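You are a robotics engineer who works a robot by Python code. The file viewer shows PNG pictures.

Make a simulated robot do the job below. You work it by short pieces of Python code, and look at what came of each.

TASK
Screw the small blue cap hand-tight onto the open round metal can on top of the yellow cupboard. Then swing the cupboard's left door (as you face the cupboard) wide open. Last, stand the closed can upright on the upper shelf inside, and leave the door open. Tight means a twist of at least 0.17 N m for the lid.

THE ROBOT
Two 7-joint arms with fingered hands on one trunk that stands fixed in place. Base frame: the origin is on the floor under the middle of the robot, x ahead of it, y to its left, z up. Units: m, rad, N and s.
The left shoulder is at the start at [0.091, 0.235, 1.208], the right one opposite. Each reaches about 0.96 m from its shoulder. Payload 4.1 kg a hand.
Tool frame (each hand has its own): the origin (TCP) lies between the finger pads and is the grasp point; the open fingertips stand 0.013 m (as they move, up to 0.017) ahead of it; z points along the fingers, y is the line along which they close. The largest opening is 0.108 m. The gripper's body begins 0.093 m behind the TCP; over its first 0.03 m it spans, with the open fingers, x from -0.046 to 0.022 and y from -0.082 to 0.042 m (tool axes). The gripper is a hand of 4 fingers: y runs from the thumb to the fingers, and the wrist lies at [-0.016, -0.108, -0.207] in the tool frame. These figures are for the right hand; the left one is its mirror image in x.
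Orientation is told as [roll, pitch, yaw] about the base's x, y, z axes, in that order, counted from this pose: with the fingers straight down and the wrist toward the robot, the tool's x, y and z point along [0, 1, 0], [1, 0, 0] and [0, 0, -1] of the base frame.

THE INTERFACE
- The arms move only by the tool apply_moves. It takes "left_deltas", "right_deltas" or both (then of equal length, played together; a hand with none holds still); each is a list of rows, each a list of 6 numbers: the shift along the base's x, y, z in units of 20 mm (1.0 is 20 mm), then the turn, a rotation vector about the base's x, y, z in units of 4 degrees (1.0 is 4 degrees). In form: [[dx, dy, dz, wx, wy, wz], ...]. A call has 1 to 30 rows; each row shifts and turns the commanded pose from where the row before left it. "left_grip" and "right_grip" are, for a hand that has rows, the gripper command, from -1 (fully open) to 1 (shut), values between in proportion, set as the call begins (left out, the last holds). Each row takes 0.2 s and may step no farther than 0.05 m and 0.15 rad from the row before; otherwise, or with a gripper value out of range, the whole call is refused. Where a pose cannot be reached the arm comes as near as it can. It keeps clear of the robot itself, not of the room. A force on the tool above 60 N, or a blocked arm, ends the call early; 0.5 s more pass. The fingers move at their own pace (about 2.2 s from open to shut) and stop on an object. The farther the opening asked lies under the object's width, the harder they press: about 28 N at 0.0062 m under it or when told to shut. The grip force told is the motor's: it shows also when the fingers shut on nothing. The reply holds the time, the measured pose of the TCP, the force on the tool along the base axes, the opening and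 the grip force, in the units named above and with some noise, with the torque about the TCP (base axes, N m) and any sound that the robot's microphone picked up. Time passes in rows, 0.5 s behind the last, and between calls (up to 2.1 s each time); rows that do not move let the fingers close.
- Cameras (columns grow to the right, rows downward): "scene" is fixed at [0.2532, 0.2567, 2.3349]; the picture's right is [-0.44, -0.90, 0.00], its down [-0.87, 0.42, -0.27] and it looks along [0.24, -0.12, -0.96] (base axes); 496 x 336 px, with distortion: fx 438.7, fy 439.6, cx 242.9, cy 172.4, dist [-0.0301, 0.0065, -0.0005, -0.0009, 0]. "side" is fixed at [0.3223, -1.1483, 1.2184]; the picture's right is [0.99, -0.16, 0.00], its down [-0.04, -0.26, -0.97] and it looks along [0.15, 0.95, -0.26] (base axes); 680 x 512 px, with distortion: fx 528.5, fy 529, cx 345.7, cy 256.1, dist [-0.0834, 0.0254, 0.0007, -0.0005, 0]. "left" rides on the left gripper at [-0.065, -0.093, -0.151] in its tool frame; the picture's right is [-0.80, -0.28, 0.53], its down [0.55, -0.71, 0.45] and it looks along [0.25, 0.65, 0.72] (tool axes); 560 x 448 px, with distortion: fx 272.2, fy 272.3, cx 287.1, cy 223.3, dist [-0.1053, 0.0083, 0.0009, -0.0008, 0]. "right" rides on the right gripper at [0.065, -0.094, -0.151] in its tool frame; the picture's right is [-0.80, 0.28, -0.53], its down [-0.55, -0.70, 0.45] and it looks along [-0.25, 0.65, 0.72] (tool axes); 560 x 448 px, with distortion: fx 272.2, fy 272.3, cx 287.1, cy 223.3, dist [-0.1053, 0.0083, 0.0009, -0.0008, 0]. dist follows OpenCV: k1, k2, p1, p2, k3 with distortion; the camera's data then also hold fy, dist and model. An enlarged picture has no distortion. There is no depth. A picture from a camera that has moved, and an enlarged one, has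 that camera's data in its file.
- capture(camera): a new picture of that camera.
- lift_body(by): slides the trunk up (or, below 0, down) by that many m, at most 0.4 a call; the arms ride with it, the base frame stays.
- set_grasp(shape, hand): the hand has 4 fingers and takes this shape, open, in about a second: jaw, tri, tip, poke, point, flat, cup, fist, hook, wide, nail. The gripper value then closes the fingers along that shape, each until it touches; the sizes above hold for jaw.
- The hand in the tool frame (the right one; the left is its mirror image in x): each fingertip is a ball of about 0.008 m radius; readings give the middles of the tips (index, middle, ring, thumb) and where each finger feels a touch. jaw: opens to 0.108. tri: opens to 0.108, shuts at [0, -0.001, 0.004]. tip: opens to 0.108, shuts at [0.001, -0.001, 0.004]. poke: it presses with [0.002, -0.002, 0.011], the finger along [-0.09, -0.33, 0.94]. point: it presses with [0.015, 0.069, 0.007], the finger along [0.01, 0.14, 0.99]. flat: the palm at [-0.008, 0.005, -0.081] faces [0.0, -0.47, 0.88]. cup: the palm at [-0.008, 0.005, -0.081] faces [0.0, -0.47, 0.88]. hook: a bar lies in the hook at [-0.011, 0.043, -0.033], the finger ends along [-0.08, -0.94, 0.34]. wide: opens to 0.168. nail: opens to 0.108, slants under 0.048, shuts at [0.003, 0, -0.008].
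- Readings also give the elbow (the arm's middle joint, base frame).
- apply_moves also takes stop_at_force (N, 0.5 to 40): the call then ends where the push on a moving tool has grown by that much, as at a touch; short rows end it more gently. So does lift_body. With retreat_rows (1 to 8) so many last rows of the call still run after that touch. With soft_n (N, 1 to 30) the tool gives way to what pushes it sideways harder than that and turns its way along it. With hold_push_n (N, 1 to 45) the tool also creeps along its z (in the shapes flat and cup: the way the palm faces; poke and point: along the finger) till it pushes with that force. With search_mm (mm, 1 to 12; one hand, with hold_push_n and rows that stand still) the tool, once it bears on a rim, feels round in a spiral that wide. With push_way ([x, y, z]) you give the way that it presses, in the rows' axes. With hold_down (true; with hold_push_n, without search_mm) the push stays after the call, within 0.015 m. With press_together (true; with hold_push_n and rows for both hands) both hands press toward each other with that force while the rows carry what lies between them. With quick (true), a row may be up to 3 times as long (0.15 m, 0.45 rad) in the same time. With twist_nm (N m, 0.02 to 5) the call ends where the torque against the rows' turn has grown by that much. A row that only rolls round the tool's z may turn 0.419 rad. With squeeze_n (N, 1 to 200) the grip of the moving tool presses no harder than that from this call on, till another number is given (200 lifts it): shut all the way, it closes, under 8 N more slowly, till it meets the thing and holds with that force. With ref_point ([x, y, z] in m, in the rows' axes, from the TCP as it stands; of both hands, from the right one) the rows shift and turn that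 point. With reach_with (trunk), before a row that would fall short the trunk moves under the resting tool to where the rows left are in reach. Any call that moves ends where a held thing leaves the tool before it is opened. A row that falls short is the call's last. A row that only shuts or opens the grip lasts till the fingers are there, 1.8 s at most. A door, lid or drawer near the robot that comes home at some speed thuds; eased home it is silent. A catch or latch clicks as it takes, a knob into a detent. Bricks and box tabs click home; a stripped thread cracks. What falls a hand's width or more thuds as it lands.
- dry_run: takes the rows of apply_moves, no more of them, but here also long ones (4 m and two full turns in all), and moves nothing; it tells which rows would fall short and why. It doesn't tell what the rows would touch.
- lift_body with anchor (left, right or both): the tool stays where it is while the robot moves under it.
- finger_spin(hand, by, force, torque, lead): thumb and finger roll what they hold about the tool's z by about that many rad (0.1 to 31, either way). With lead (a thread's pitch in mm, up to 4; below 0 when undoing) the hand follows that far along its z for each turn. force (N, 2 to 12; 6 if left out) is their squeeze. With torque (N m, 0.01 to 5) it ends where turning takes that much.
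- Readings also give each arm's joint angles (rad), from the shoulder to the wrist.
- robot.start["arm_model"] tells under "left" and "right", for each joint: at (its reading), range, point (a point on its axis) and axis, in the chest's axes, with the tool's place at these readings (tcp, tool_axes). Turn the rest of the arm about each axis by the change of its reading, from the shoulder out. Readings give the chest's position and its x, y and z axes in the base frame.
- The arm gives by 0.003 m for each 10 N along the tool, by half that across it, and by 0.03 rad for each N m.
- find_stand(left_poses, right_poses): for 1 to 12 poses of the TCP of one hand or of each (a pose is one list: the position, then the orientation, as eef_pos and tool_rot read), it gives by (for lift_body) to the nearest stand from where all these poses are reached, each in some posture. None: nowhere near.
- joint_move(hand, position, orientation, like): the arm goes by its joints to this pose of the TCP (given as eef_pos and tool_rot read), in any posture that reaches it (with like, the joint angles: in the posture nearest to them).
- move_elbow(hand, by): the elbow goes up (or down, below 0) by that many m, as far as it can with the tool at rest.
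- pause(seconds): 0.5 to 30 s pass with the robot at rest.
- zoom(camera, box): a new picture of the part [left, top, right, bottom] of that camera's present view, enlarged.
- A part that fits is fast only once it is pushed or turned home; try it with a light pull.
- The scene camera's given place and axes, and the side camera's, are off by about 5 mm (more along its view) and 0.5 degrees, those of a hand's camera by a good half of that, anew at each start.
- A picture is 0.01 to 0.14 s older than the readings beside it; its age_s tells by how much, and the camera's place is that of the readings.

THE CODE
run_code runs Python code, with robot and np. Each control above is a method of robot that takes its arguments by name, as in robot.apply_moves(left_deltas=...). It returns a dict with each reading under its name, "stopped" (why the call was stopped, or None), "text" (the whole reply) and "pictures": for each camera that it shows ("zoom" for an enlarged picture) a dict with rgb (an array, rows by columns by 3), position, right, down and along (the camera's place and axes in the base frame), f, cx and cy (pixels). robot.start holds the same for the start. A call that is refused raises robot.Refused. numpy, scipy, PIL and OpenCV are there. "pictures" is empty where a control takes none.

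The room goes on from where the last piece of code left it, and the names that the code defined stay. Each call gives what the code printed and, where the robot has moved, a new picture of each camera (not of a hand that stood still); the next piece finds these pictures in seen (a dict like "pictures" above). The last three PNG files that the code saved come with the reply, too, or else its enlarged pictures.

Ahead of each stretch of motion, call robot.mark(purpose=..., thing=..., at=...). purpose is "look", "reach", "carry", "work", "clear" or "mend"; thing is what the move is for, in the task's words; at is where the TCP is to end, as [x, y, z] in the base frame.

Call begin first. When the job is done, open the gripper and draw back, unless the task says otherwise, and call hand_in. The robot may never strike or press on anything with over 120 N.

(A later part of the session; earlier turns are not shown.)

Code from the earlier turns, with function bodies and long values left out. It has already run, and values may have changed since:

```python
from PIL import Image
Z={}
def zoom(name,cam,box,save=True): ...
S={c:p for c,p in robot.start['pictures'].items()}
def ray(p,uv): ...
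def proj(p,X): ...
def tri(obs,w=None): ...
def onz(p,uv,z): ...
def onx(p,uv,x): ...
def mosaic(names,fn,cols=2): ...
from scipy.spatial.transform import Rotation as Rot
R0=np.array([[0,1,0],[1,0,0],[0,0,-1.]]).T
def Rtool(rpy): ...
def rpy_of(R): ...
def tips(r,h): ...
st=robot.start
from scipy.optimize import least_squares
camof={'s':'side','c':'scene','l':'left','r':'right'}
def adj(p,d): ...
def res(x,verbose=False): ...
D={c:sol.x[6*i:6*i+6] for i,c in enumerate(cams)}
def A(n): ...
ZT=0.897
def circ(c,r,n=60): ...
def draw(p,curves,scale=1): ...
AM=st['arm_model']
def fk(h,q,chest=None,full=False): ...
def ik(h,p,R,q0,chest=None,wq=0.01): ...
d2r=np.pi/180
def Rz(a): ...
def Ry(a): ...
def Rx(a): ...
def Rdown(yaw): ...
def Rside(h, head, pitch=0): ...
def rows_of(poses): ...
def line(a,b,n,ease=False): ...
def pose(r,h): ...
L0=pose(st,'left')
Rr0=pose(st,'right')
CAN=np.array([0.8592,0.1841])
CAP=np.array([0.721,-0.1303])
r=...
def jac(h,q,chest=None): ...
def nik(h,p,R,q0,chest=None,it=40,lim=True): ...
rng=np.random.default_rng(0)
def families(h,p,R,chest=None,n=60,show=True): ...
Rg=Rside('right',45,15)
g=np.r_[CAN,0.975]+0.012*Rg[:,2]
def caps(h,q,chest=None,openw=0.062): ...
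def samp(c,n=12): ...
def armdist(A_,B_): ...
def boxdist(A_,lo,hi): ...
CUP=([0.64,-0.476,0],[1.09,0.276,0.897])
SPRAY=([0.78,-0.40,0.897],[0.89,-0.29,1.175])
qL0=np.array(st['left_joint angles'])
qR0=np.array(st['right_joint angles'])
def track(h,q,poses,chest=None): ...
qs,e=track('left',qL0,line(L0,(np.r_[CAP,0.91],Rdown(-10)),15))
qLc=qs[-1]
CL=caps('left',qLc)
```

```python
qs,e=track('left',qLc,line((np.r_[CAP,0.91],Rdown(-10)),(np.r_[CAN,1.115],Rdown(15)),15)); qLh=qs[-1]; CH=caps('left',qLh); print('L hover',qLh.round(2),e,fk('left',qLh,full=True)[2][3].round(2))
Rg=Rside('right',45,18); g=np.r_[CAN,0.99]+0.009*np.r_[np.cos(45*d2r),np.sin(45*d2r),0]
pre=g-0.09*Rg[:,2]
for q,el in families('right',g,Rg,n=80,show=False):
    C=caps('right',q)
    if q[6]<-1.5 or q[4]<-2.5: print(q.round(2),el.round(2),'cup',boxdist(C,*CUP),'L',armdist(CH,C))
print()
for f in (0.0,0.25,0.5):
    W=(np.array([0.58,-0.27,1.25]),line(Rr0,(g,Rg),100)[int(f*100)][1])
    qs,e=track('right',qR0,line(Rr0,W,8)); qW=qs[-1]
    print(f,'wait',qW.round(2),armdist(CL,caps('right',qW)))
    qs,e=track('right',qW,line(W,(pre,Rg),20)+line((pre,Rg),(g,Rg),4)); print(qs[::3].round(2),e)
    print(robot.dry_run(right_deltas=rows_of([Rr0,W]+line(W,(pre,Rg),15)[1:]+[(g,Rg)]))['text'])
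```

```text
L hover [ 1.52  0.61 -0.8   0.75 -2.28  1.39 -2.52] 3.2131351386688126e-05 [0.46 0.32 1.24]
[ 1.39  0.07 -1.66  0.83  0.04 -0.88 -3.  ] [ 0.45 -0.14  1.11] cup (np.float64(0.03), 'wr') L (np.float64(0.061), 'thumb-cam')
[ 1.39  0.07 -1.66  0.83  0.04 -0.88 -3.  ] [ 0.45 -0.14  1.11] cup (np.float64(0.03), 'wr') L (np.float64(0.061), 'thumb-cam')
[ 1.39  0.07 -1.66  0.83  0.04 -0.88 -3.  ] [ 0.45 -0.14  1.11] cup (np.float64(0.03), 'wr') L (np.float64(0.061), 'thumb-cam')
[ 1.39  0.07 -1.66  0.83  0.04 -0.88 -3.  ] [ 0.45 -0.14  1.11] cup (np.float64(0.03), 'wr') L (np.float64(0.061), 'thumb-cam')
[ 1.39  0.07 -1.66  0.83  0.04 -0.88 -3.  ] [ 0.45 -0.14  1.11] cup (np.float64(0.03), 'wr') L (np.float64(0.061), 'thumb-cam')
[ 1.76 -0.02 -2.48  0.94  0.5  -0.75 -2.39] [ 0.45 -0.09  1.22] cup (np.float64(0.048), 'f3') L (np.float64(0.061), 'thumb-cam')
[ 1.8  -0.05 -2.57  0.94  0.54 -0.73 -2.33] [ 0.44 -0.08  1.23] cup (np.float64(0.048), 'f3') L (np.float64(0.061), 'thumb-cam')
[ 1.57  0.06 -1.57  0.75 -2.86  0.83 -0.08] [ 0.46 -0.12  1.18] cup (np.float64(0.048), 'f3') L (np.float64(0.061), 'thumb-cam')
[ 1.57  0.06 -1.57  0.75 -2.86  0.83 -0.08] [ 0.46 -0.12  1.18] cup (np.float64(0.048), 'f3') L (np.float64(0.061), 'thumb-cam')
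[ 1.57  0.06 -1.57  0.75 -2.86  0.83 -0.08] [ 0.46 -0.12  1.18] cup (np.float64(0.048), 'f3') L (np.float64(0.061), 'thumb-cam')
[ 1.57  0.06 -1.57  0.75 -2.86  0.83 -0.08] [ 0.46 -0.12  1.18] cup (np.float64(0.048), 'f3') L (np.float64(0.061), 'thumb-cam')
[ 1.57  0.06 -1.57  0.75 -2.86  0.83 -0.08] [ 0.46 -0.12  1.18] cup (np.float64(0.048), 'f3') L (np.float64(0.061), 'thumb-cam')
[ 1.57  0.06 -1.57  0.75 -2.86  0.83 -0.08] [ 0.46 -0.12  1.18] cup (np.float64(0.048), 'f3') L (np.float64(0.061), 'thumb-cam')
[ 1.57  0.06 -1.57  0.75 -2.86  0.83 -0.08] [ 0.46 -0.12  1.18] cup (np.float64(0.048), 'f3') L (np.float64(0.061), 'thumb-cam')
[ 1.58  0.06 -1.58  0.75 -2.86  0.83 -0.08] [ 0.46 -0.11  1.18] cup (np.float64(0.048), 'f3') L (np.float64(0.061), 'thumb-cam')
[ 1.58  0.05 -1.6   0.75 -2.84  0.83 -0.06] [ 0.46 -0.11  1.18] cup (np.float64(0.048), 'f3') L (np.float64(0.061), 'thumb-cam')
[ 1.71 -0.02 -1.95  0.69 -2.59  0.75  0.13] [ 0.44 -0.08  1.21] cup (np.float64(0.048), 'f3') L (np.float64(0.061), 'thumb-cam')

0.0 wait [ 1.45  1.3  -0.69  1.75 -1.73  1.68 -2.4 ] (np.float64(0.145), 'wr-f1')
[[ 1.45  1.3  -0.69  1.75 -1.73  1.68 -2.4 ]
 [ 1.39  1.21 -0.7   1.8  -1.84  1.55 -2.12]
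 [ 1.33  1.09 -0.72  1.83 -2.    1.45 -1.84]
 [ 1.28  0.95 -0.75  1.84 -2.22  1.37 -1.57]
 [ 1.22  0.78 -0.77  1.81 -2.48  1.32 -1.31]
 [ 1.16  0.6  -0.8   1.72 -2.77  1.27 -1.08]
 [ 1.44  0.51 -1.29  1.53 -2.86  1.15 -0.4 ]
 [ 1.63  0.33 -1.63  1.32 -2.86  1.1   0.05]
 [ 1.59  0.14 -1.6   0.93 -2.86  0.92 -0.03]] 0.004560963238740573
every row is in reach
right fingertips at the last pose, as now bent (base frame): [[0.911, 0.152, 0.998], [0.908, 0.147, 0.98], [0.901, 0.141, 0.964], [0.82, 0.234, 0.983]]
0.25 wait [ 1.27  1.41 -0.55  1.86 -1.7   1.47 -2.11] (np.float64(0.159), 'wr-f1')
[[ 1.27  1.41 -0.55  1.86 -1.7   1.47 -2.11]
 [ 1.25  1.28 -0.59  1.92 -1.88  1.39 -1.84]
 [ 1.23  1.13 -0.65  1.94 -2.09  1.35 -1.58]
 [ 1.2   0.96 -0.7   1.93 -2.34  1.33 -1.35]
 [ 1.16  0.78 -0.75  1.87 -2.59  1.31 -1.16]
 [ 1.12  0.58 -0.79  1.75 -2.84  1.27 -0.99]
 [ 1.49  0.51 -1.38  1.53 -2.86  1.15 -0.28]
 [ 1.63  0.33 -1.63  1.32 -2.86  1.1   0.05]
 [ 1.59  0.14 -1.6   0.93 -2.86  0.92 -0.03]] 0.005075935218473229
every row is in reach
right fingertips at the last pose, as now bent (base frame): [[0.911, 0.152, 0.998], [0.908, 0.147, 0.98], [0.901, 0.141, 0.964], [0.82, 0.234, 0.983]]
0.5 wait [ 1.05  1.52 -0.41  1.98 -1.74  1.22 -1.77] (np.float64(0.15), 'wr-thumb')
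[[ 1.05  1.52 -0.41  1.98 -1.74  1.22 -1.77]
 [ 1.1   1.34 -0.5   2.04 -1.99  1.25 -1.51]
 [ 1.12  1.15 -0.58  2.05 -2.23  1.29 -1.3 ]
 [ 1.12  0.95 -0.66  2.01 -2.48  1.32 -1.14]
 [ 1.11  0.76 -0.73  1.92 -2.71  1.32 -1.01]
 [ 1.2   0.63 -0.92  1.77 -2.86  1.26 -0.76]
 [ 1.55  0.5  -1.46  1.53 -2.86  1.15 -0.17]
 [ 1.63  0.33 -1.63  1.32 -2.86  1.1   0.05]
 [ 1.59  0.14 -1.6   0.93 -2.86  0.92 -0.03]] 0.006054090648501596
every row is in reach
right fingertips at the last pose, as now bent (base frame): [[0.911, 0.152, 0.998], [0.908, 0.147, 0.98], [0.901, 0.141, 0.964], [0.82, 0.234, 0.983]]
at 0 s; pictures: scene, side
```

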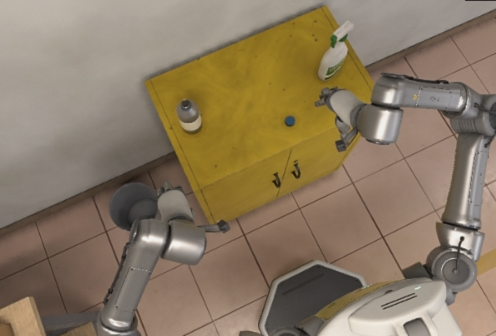

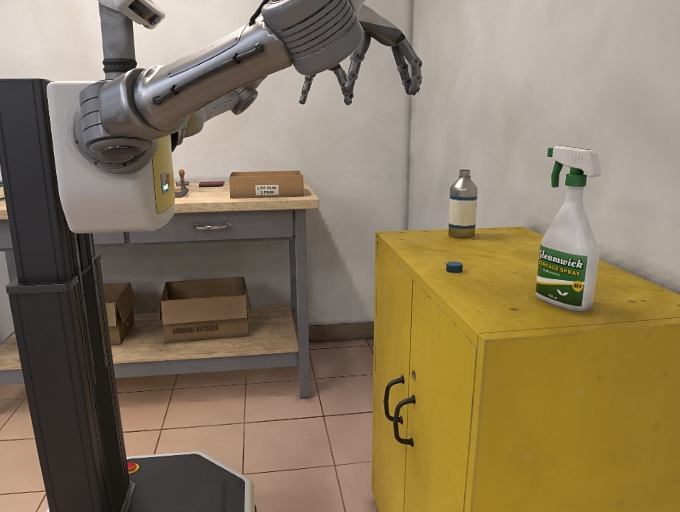

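```python
qRg=qs[-1]
for pit in (18,25):
  for shelf in (0.47,0.6):
    for low in (0.15,0.3,0.45):
        ch=1.1923-low
        Rg=Rside('right',45,pit); Rs=Rside('right',35,pit)
        g=np.r_[CAN,0.99]
        K=[(g,Rg),(g+[0,0,low+0.02],Rg),(np.array([0.57,0.06,1.02+low]),Rg),(np.array([0.57,0.06,shelf+0.11+low]),Rs),(np.array([0.75,0.07,shelf+0.11+low]),Rs)]
        P=[K[0]]
        for a,b in zip(K[:-1],K[1:]): P+=line(a,b,10)[1:]
        qq,e=track('right',qRg,P)
        print(pit,shelf,low,round(e,3),qq[20].round(2),qq[30].round(2),qq[-1].round(2),(fk('right',qq[-1],full=True)[2][3]-[0,0,low]).round(2))
        t=robot.dry_run(right_deltas=rows_of([Rr0,(g-0.09*Rg[:,2],Rg)]+K))['text']; print('    ',t.split('\n')[0][:260])
```

```text
18 0.47 0.15 0.0 [ 1.93  0.65 -1.5   2.23 -2.54  1.68  0.19] [ 1.37 -0.09 -2.26  1.46 -2.86  1.71  0.82] [ 1.34 -0.09 -2.26  0.86 -2.86  1.16  0.65] [ 0.42 -0.1   0.92]
     every row is in reach
18 0.47 0.3 0.0 [ 2.15  0.81 -1.36  2.08 -2.23  1.53 -0.05] [ 1.56  0.17 -1.95  1.88 -2.86  1.88  0.6 ] [ 1.57  0.2  -1.96  1.36 -2.86  1.35  0.46] [ 0.47 -0.17  0.88]
     every row is in reach
18 0.47 0.45 0.0 [ 2.3   0.88 -1.26  1.78 -2.01  1.45 -0.4 ] [ 1.79  0.35 -1.74  2.09 -2.65  1.9   0.48] [ 1.75  0.4  -1.77  1.59 -2.73  1.4   0.26] [ 0.47 -0.22  0.83]
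     every row is in reach
18 0.6 0.15 0.0 [ 1.93  0.65 -1.5   2.23 -2.54  1.68  0.19] [ 1.54  0.13 -2.    1.83 -2.86  1.86  0.64] [ 1.56  0.16 -2.01  1.32 -2.86  1.33  0.5 ] [ 0.47 -0.16  1.02]
     every row is in reach
18 0.6 0.3 0.0 [ 2.15  0.81 -1.36  2.08 -2.23  1.53 -0.05] [ 1.74  0.33 -1.74  2.08 -2.71  1.92  0.46] [ 1.71  0.39 -1.76  1.57 -2.77  1.41  0.26] [ 0.47 -0.22  0.96]
     every row is in reach
18 0.6 0.45 0.0 [ 2.3   0.88 -1.26  1.78 -2.01  1.45 -0.4 ] [ 2.    0.52 -1.56  2.14 -2.42  1.83  0.33] [ 1.91  0.53 -1.63  1.63 -2.55  1.38  0.07] [ 0.45 -0.25  0.9 ]
     every row is in reach
25 0.47 0.15 0.0 [ 1.97  0.67 -1.48  2.18 -2.4   1.62  0.08] [ 1.37 -0.01 -2.15  1.52 -2.86  1.67  0.65] [ 1.35 -0.01 -2.1   0.93 -2.86  1.14  0.44] [ 0.43 -0.13  0.93]
     every row is in reach
25 0.47 0.3 0.0 [ 2.16  0.82 -1.34  2.01 -2.12  1.52 -0.2 ] [ 1.54  0.22 -1.87  1.9  -2.81  1.83  0.45] [ 1.54  0.26 -1.84  1.38 -2.82  1.32  0.24] [ 0.47 -0.19  0.88]
     every row is in reach
25 0.47 0.45 0.018 [ 2.08  0.77 -0.9   1.71 -2.1   1.72 -0.66] [ 1.57  0.43 -1.47  2.11 -2.74  1.97  0.1 ] [ 1.56  0.46 -1.46  1.59 -2.77  1.46 -0.12] [ 0.47 -0.26  0.77]
     right hand would fall short: row 3 (row 3: the arm is stretched; short by 0.023 m and 0.0 rad; another posture of the arm reaches the last pose; with reach_with the robot looks for a place from which the rows are in reach)
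25 0.6 0.15 0.0 [ 1.97  0.67 -1.48  2.18 -2.4   1.62  0.08] [ 1.48  0.22 -1.87  1.87 -2.86  1.83  0.43] [ 1.49  0.24 -1.83  1.34 -2.86  1.32  0.24] [ 0.47 -0.19  1.01]
     every row is in reach
25 0.6 0.3 0.0 [ 2.16  0.82 -1.34  2.01 -2.12  1.52 -0.2 ] [ 1.76  0.36 -1.7   2.06 -2.59  1.85  0.37] [ 1.73  0.4  -1.72  1.55 -2.65  1.36  0.11] [ 0.47 -0.22  0.97]
     every row is in reach
25 0.6 0.45 0.018 [ 2.08  0.77 -0.9   1.71 -2.1   1.72 -0.66] [ 1.76  0.54 -1.26  2.12 -2.49  1.96 -0.03] [ 1.7   0.55 -1.31  1.61 -2.6   1.49 -0.29] [ 0.47 -0.28  0.84]
     right hand would fall short: row 3 (row 3: the arm is stretched; short by 0.023 m and 0.0 rad; another posture of the arm reaches the last pose; with reach_with the robot looks for a place from which the rows are in reach)
at 0 s; pictures: scene, side
```

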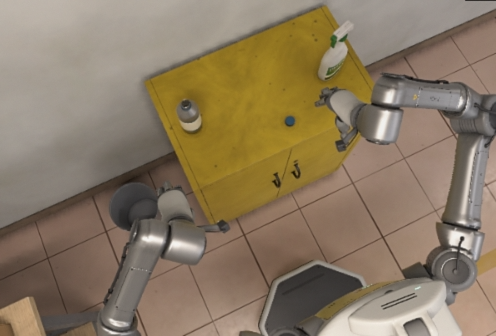

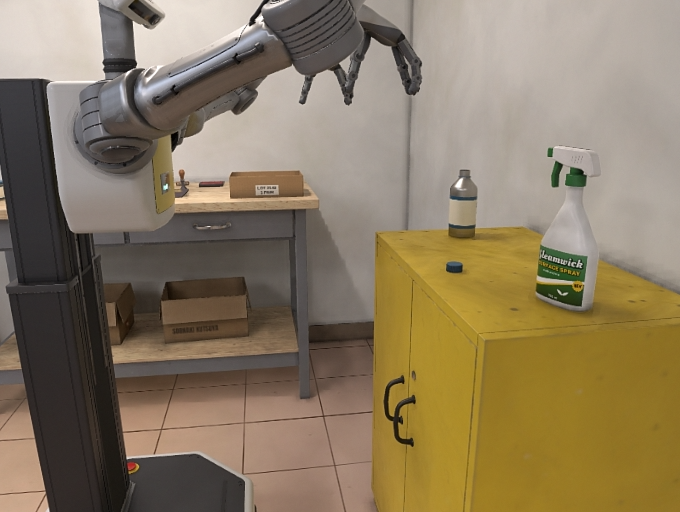

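```python
def show(r,hs=('left','right')):
    print('stopped:',r['stopped'],'t',r.get('time_s'))
    for k,v in r.items():
        if k in('stopped','text','pictures','time_s','chest axes'): continue
        if any(k.startswith(h) for h in hs) or not (k.startswith('left') or k.startswith('right')): print(' ',k,v)
Rg=Rside('right',45,18); g=np.r_[CAN,0.99]+0.009*np.r_[np.cos(45*d2r),np.sin(45*d2r),0]
W=(np.array([0.60,-0.25,1.25]),line(Rr0,(g,Rg),100)[25][1])
PL=line(L0,(np.r_[CAP,0.955],Rdown(-10)),16,True); PR=line(Rr0,W,16,True)
qa,_=track('left',qL0,PL); qb,_=track('right',qR0,PR)
dd=[armdist(caps('left',a),caps('right',b)) for a,b in zip(qa,qb)]; print(min(dd), boxdist(caps('right',qb[-1]),*SPRAY))
t=robot.dry_run(left_deltas=rows_of(PL),right_deltas=rows_of(PR))['text']; print(t)
assert min(dd)[0]>0.06 and 'every row' in t
robot.mark(purpose='reach',thing='small blue cap',at=[float(CAP[0]),float(CAP[1]),0.914])
r=robot.set_grasp(shape='tip',hand='left'); show(r,('left',))
r=robot.apply_moves(left_deltas=rows_of(PL),right_deltas=rows_of(PR),left_grip=0.0); show(r)
cmdL=PL[-1]; cmdR=PR[-1]
```

```text
(np.float64(0.114), 'cam-thumb') (np.float64(0.125), 'f3')
every row is in reach
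left fingertips at the last pose, as now bent (base frame): [[0.78, -0.151, 0.952], [0.784, -0.133, 0.952], [0.787, -0.115, 0.956], [0.663, -0.114, 0.954]]
right fingertips at the last pose, as now bent (base frame): [[0.66, -0.252, 1.255], [0.658, -0.27, 1.25], [0.655, -0.288, 1.248], [0.538, -0.245, 1.241]]
stopped: None t 0.9
  left_eef_pos [0.503, 0.3114, 1.2568]
  left_tool_rot [0.001, 0.002, 0.002]
  left_force [0.2, 0.1, 0.0]
  left_wrist_torque [0.0, -0.02, -0.03]
  left_opening 0.1035
  left_grip_force 0.0
  left_shape tip
  left_fingertips [[-0.0004, 0.0604, 0.0036], [0.0099, -0.0044, -0.046], [0.0273, -0.0076, -0.0573], [0.0071, -0.0614, 0.0025]]
  left_joint angles [1.26, 1.457, -0.41, 1.922, -1.62, 1.763, -2.391]
  left_elbow [0.2593, 0.5743, 1.2869]
  trunk travel left (down, up) [-0.7, 0.24]
  chest position [0.0043, 0.0005, 1.1923]
stopped: None t 5.3
  left_eef_pos [0.7217, -0.1325, 0.9576]
  left_tool_rot [0.001, 0.001, -0.172]
  left_force [1.2, -0.1, 0.9]
  left_wrist_torque [-0.02, 0.06, 0.02]
  left_opening 0.0534
  left_grip_force 0.1
  left_shape tip
  left_fingertips [[0.0001, 0.0349, 0.0047], [0.0103, -0.0032, -0.0509], [0.0276, -0.0067, -0.0603], [0.0036, -0.0347, 0.0022]]
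  left_joint angles [1.396, 0.25, -0.977, 1.1, -2.368, 1.325, -2.253]
  left_elbow [0.4706, 0.2063, 1.1491]
  right_eef_pos [0.599, -0.2506, 1.25]
  right_tool_rot [0.306, -0.096, -0.185]
  right_force [0.1, 0.3, -0.7]
  right_wrist_torque [0.05, 0.0, -0.05]
  right_opening 0.1078
  right_grip_force 0.0
  right_shape jaw
  right_fingertips [[0.0086, 0.0607, 0.004], [-0.0106, 0.0619, 0.0035], [-0.0281, 0.062, -0.0002], [-0.0069, -0.0617, 0.0023]]
  right_joint angles [1.365, 1.381, -0.66, 1.836, -1.721, 1.447, -2.073]
  right_elbow [0.2884, -0.5527, 1.2935]
  left joints allow a turn about the tool's z of [0.524, -1.047]
  right joints allow a turn about the tool's z of [5.585, -0.698]
  trunk travel left (down, up) [-0.7, 0.24]
  chest position [0.005, -0.001, 1.1938]
at 5 s; pictures: scene, right, left, side
```

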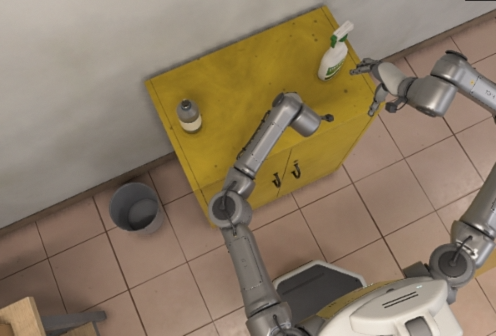

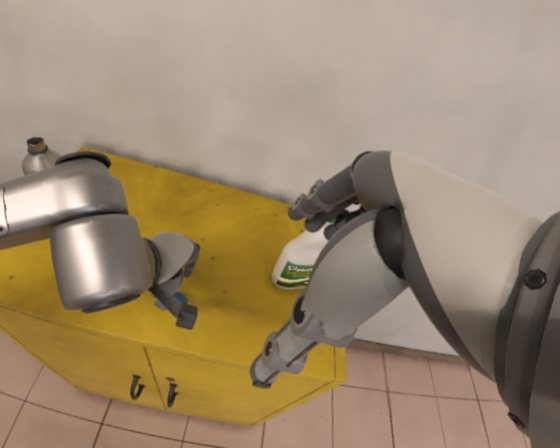

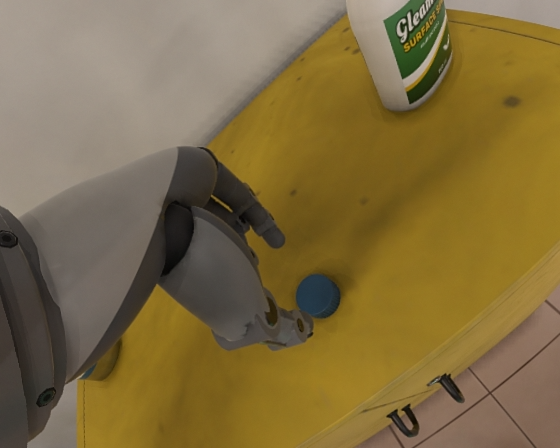

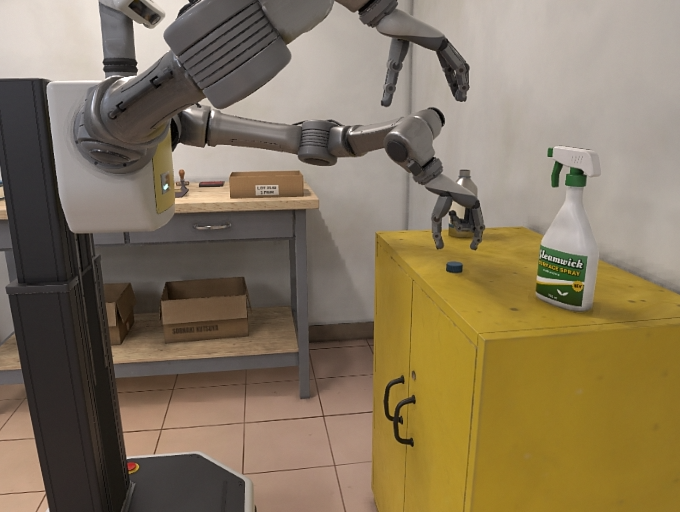

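```python
r1=r
def campose(p): return np.array([p['right'],p['down'],p['along']]).T
# hand-camera corrections in the camera's own axes
DC={}
for c in('left','right'):
    Rc=campose(S[c]); DC[c]=np.r_[Rc.T@D[c][:3],Rc.T@D[c][3:]]
def cal(p,c):
    if c in('side','scene'): return adj(p,D[c])
    Rc=campose(p); return adj(p,np.r_[Rc@DC[c][:3],Rc@DC[c][3:]])
def A(n): return cal(Z[n],camof[n[0]])
zoom('s1','side',[405,205,505,285],False)
zoom('l1','left',[240,215,390,355],False)
print(seen['left']['position']-np.array(r1['left_eef_pos']), Rtool(r1['left_tool_rot']).T@(seen['left']['position']-np.array(r1['left_eef_pos'])))
def sph(p,c,r,n=24):
    d=c-p['position']; d/=np.linalg.norm(d); a=np.cross(d,[0.3,0.2,1]); a/=np.linalg.norm(a); b=np.cross(d,a)
    t=np.linspace(0,2*np.pi,n)[:,None]; return c+r*(np.cos(t)*a+np.sin(t)*b)
T=tips(r1,'left')
for n in('s1','l1'):
    p=A(n); cur=[circ(np.r_[CAP,0.9128],0.017,40),circ(np.r_[CAP,ZT],0.017,40),sph(p,T[0],0.008),sph(p,T[3],0.008)]
    Image.fromarray(draw(p,cur,2)).save(n+'.png')
```

```text
s1 {'position': array([ 0.3223, -1.1483,  1.2184]), 'right': array([ 0.9872, -0.1593,  0.    ]), 'down': array([-0.0416, -0.2578, -0.9653]), 'along': array([ 0.1537,  0.953 , -0.2612]), 'f': 3361.8, 'cx': -360.4, 'cy': 328.0, 'age_s': 0.029, 'rgb': (513, 680, 3)}
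l1 {'position': array([ 0.6192, -0.1796,  1.1097]), 'right': array([-0.417 , -0.7359, -0.5334]), 'down': array([-0.6017,  0.6635, -0.4449]), 'along': array([ 0.6813,  0.1355, -0.7194]), 'f': 832.2, 'cx': 189.6, 'cy': 25.7, 'age_s': 0.036, 'rgb': (445, 560, 3)}
[-0.1025 -0.0471  0.1521] [-0.06379617 -0.09307829 -0.15207087]
at 5 s; pictures: s1.png, l1.png
```

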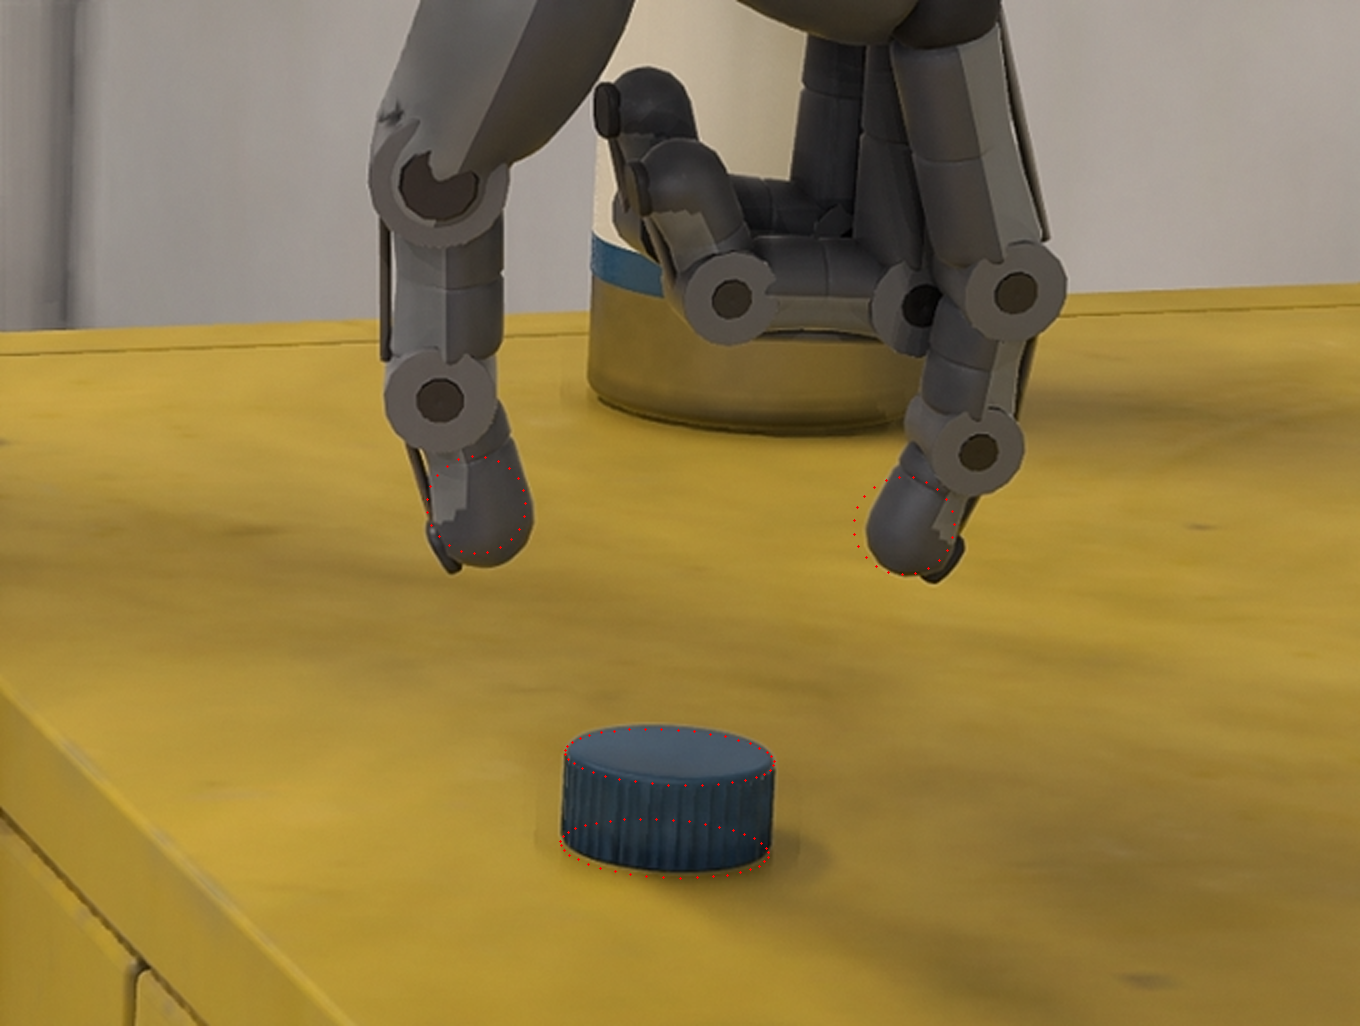

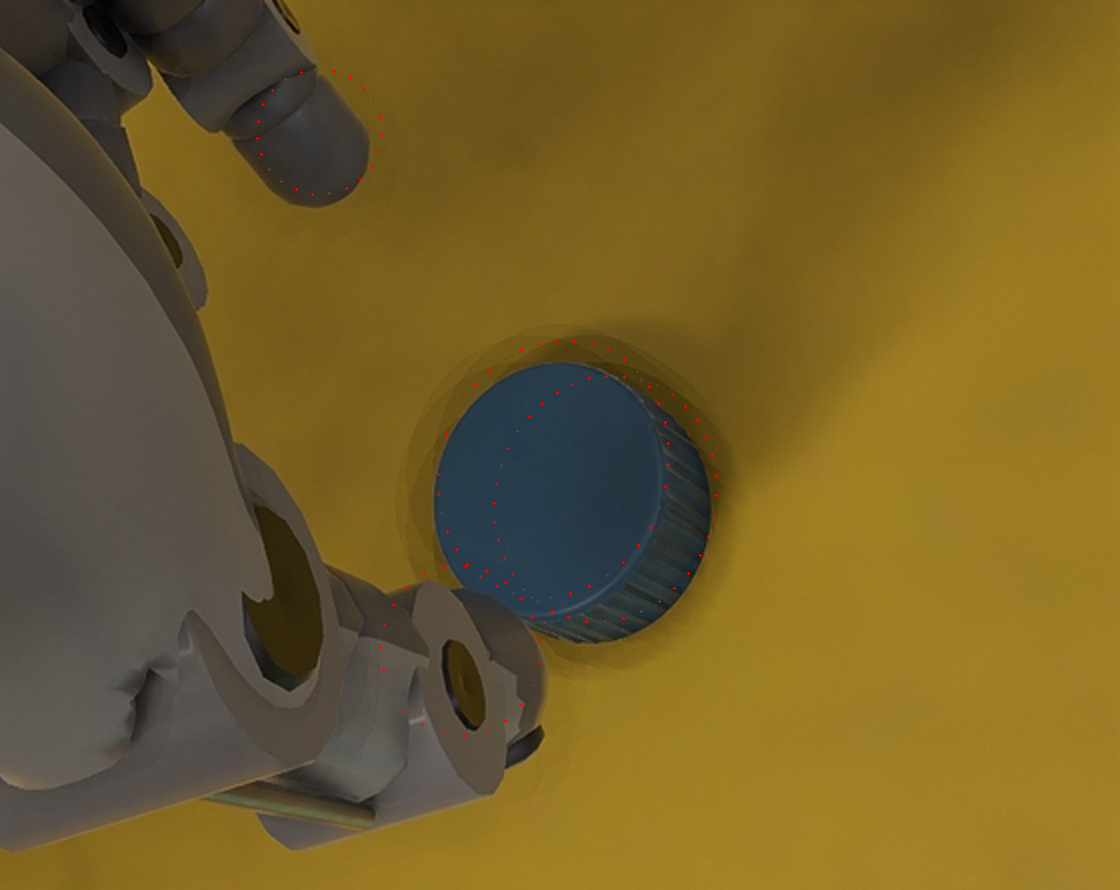

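```python
MOUNT={}
for c in('left','right'):
    p=adj(S[c],D[c]); tp,tR=pose(st,c); MOUNT[c]=(tR.T@(p['position']-tp),tR.T@campose(p)); print(c,MOUNT[c][0].round(4))
def hand_cam(p,c,ps):
    q=dict(p); tp,tR=ps; q['position']=tp+tR@MOUNT[c][0]; Rc=tR@MOUNT[c][1]
    q['right'],q['down'],q['along']=Rc.T; return q
p=hand_cam(Z['l1'],'left',pose(r1,'left'))
cur=[circ(np.r_[CAP,0.9128],0.017,40),circ(np.r_[CAP,ZT],0.017,40),sph(p,T[0],0.0075),sph(p,T[3],0.0085)]
Image.fromarray(draw(p,cur,2)).save('l1.png')
def fit_circle(p,pts,z,r0=0.017):
    P=np.array([onz(p,uv,z)[:2] for uv in pts])
    s=least_squares(lambda x:np.linalg.norm(P-x[:2],axis=1)-x[2],np.r_[P.mean(0),r0]); return s.x.round(4),np.abs(s.fun).max().round(4)
pts=np.array([(560,362),(490,385),(447,440),(434,495),(450,565),(545,617),(610,590),(655,525),(665,470),(640,397)])/2
for z in(0.911,0.9128,0.9145): print(z,fit_circle(p,pts,z))
ps=A('s1'); print(tri([(ps,(334.5,376.5)),(p,proj(p,np.r_[fit_circle(p,pts,0.9128)[0][:2],0.9128]))]))
print('tips',T.round(4))
```

```text
left [-0.0662 -0.096  -0.1493]
right [ 0.0652 -0.0973 -0.1519]
0.911 (array([ 0.7224, -0.1301,  0.017 ]), np.float64(0.0003))
0.9128 (array([ 0.7214, -0.1305,  0.0169]), np.float64(0.0003))
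0.9145 (array([ 0.7205, -0.131 ,  0.0167]), np.float64(0.0003))
(array([ 0.7209, -0.1306,  0.9134]), [0.1, 0.1])
tips [[ 0.7561 -0.1384  0.9529]
 [ 0.7204 -0.1219  1.0085]
 [ 0.7199 -0.1042  1.0179]
 [ 0.6881 -0.123   0.9554]]
at 5 s; pictures: l1.png
```

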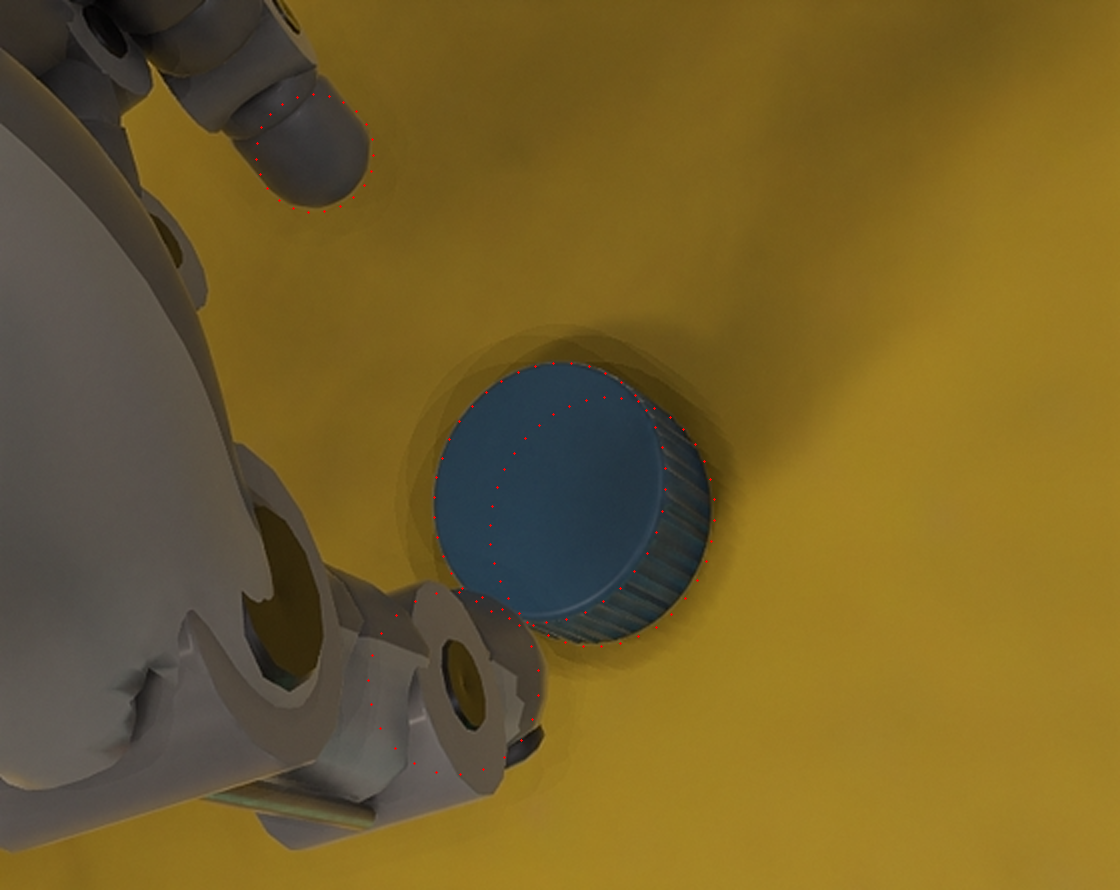

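```python
tgt=(np.array([0.7204,-0.1315,0.9125]),Rdown(-10))
cur=(pose(r1,'left')[0],Rdown(-10))
r=robot.apply_moves(left_deltas=rows_of(line(cur,tgt,5)),stop_at_force=4); show(r,('left',)); r2=r
print(tips(r,'left').round(4))
zoom('s1','side',[415,225,495,290],False)
zoom('l1','left',[220,215,350,355],False)
mosaic(['s1','l1'],'m1.png')
```

```text
stopped: stopped in row 5 (left hand): the force on the tool changed by as much as was asked; the commanded pose now lies on the row's line, as far along as the tool got t 8.0
  left_eef_pos [0.722, -0.1284, 0.9127]
  left_tool_rot [0.001, 0.001, -0.172]
  left_force [0.9, -0.2, 1.2]
  left_wrist_torque [0.01, 0.01, 0.04]
  left_opening 0.053
  left_grip_force 0.1
  left_shape tip
  left_fingertips [[-0.0005, 0.034, 0.0044], [0.0103, -0.0032, -0.0509], [0.0276, -0.0067, -0.0603], [0.0036, -0.0347, 0.0022]]
  left_touch [[-0.0033, 0.0371, 0.0129], None, None, None]
  left_joint angles [1.332, 0.23, -0.998, 1.087, -2.423, 1.272, -2.241]
  left_elbow [0.4657, 0.2033, 1.1245]
  left joints allow a turn about the tool's z of [0.524, -1.047]
  trunk travel left (down, up) [-0.701, 0.239]
  chest position [0.0049, -0.0012, 1.1943]
  stopped in row 5 (left hand) the force on the tool changed by as much as was asked; the commanded pose now lies on the row's line, as far along as the tool got
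[[ 0.7554 -0.1347  0.9083]
 [ 0.7207 -0.1178  0.9636]
 [ 0.7202 -0.1001  0.973 ]
 [ 0.6884 -0.1189  0.9105]]
s1 {'position': array([ 0.3223, -1.1483,  1.2184]), 'right': array([ 0.9872, -0.1593,  0.    ]), 'down': array([-0.0416, -0.2578, -0.9653]), 'along': array([ 0.1537,  0.953 , -0.2612]), 'f': 4144.8, 'cx': -522.0, 'cy': 245.7, 'age_s': 0.016, 'rgb': (513, 680, 3)}
l1 {'position': array([ 0.6194, -0.1787,  1.0638]), 'right': array([-0.4162, -0.736 , -0.534 ]), 'down': array([-0.6017,  0.6632, -0.4451]), 'along': array([ 0.6818,  0.1361, -0.7188]), 'f': 841.1, 'cx': 286.3, 'cy': 25.6, 'age_s': 0.024, 'rgb': (445, 560, 3)}
at 8 s; pictures: scene, left, side, m1.png
```

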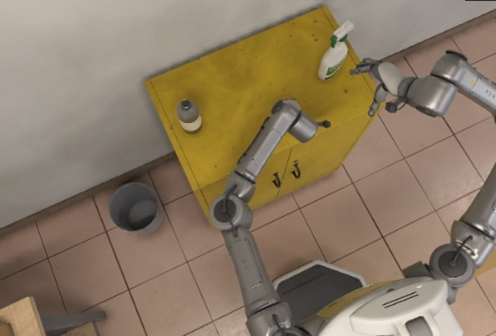

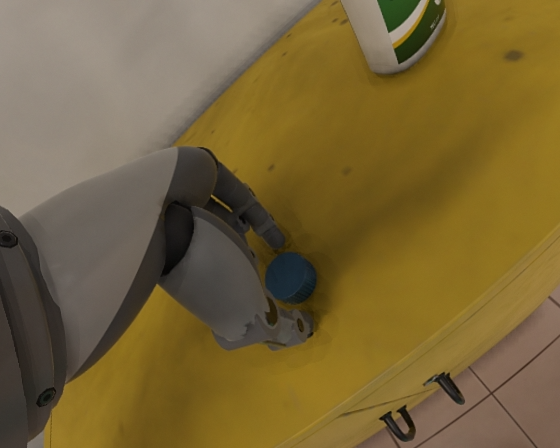

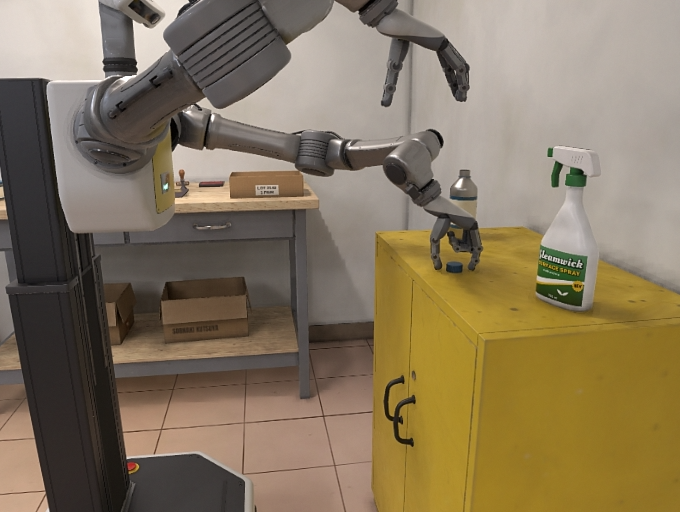

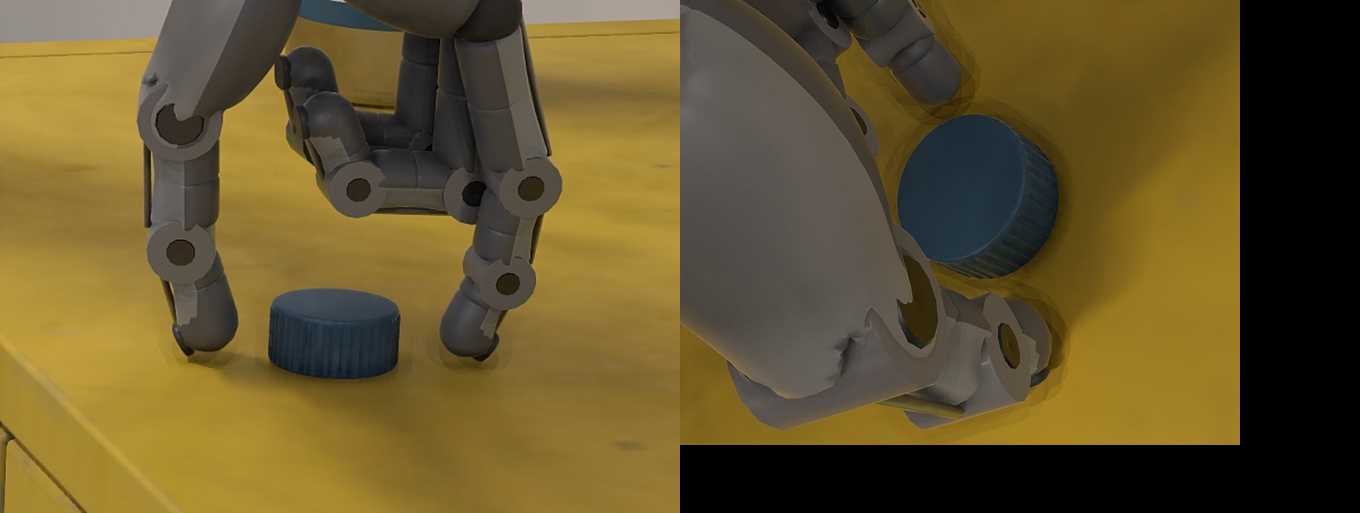

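```python
def toolcam(p,c): return hand_cam(p,c,(np.zeros(3),np.eye(3)))
pt=toolcam(Z['l1'],'left')
pts=np.array([(972,114),(930,129),(905,162),(897,200),(903,230),(950,262),(990,246),(1016,210),(1025,175),(1010,133)])-[680,0]
for z in(-0.0035,-0.002,-0.0005): print(z,fit_circle(pt,pts,z))
print(r2['left_fingertips'])
ps=A('s1')
for nm,uv in [('thumb',(207,321)),('index',(470,326)),('captop',(335,304))]:
    o,d=ray(ps,uv); yy={'thumb':-0.122,'index':-0.1378,'captop':-0.1305}[nm]; print(nm,(o+d*(yy-o[1])/d[1]).round(4))
for c,rr in(('st',st),('r1',r1),('r2',r2)): print(c,np.array(rr['left_eef_pos'])-fk('left',rr['left_joint angles'],chest=rr['chest position'][2])[0], rr['chest axes'], rr['chest position'])
```

```text
-0.0035 (array([-0.0005, -0.0014,  0.0165]), np.float64(0.0005))
-0.002 (array([ 0.0002, -0.0004,  0.0167]), np.float64(0.0004))
-0.0005 (array([0.0009, 0.0005, 0.0169]), np.float64(0.0005))
[[-0.0005, 0.034, 0.0044], [0.0103, -0.0032, -0.0509], [0.0276, -0.0067, -0.0603], [0.0036, -0.0347, 0.0022]]
thumb [ 0.6882 -0.122   0.9081]
index [ 0.7565 -0.1378  0.908 ]
captop [ 0.7209 -0.1305  0.9137]
st [ 0.00337257  0.0019903  -0.00217011] [[1.0, 0.0004, -0.0038], [-0.0004, 1.0, -0.0008], [0.0038, 0.0008, 1.0]] [0.0044, 0.0005, 1.1923]
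r1 [ 0.00370923 -0.00247063 -0.00498714] [[1.0, 0.0, -0.0045], [0.0, 1.0, 0.0016], [0.0045, -0.0016, 1.0]] [0.005, -0.001, 1.1938]
r2 [ 0.00422031 -0.00022655 -0.00438465] [[1.0, 0.0, -0.0044], [0.0, 1.0, 0.0018], [0.0044, -0.0018, 1.0]] [0.0049, -0.0012, 1.1943]
at 8 s; pictures: none, as the robot has not moved
```

```python
r=robot.apply_moves(left_deltas=[[0,-0.03,0.04,0,0,0],[0]*6,[0]*6,[0]*6,[0]*6],left_grip=1.0,squeeze_n=14); show(r,('left',)); r3=r
zoom('s1','side',[415,225,495,290],False)
zoom('l1','left',[220,215,350,355],False)
mosaic(['s1','l1'],'m1.png')
```

```text
stopped: None t 10.7
  left_eef_pos [0.722, -0.1309, 0.913]
  left_tool_rot [0.001, 0.001, -0.172]
  left_force [0.2, 0.0, 0.6]
  left_mean force [0.01, 0.13, 0.33]
  left_wrist_torque [0.0, -0.01, -0.01]
  left_opening 0.0268
  left_grip_force 13.6
  left_shape tip
  left_fingertips [[-0.001, 0.0199, 0.0048], [0.01, -0.0031, -0.0625], [0.0265, -0.0048, -0.0703], [0.0011, -0.0239, 0.0025]]
  left_touch [[-0.0014, 0.0147, 0.0044], None, None, [0.0019, -0.0175, 0.0032]]
  left_joint angles [1.333, 0.229, -0.998, 1.087, -2.421, 1.274, -2.241]
  left_elbow [0.4669, 0.2027, 1.1217]
  left joints allow a turn about the tool's z of [0.524, -1.047]
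  trunk travel left (down, up) [-0.701, 0.239]
  chest position [0.0046, -0.0033, 1.1936]
s1 {'position': array([ 0.3223, -1.1483,  1.2184]), 'right': array([ 0.9872, -0.1593,  0.    ]), 'down': array([-0.0416, -0.2578, -0.9653]), 'along': array([ 0.1537,  0.953 , -0.2612]), 'f': 4144.8, 'cx': -522.0, 'cy': 245.7, 'age_s': 0.04, 'rgb': (513, 680, 3)}
l1 {'position': array([ 0.6192, -0.1799,  1.0643]), 'right': array([-0.4162, -0.7353, -0.5349]), 'down': array([-0.6021,  0.6636, -0.4438]), 'along': array([ 0.6813,  0.1373, -0.719 ]), 'f': 841.1, 'cx': 286.3, 'cy': 25.6, 'age_s': 0.048, 'rgb': (445, 560, 3)}
at 11 s; pictures: scene, left, side, m1.png
```

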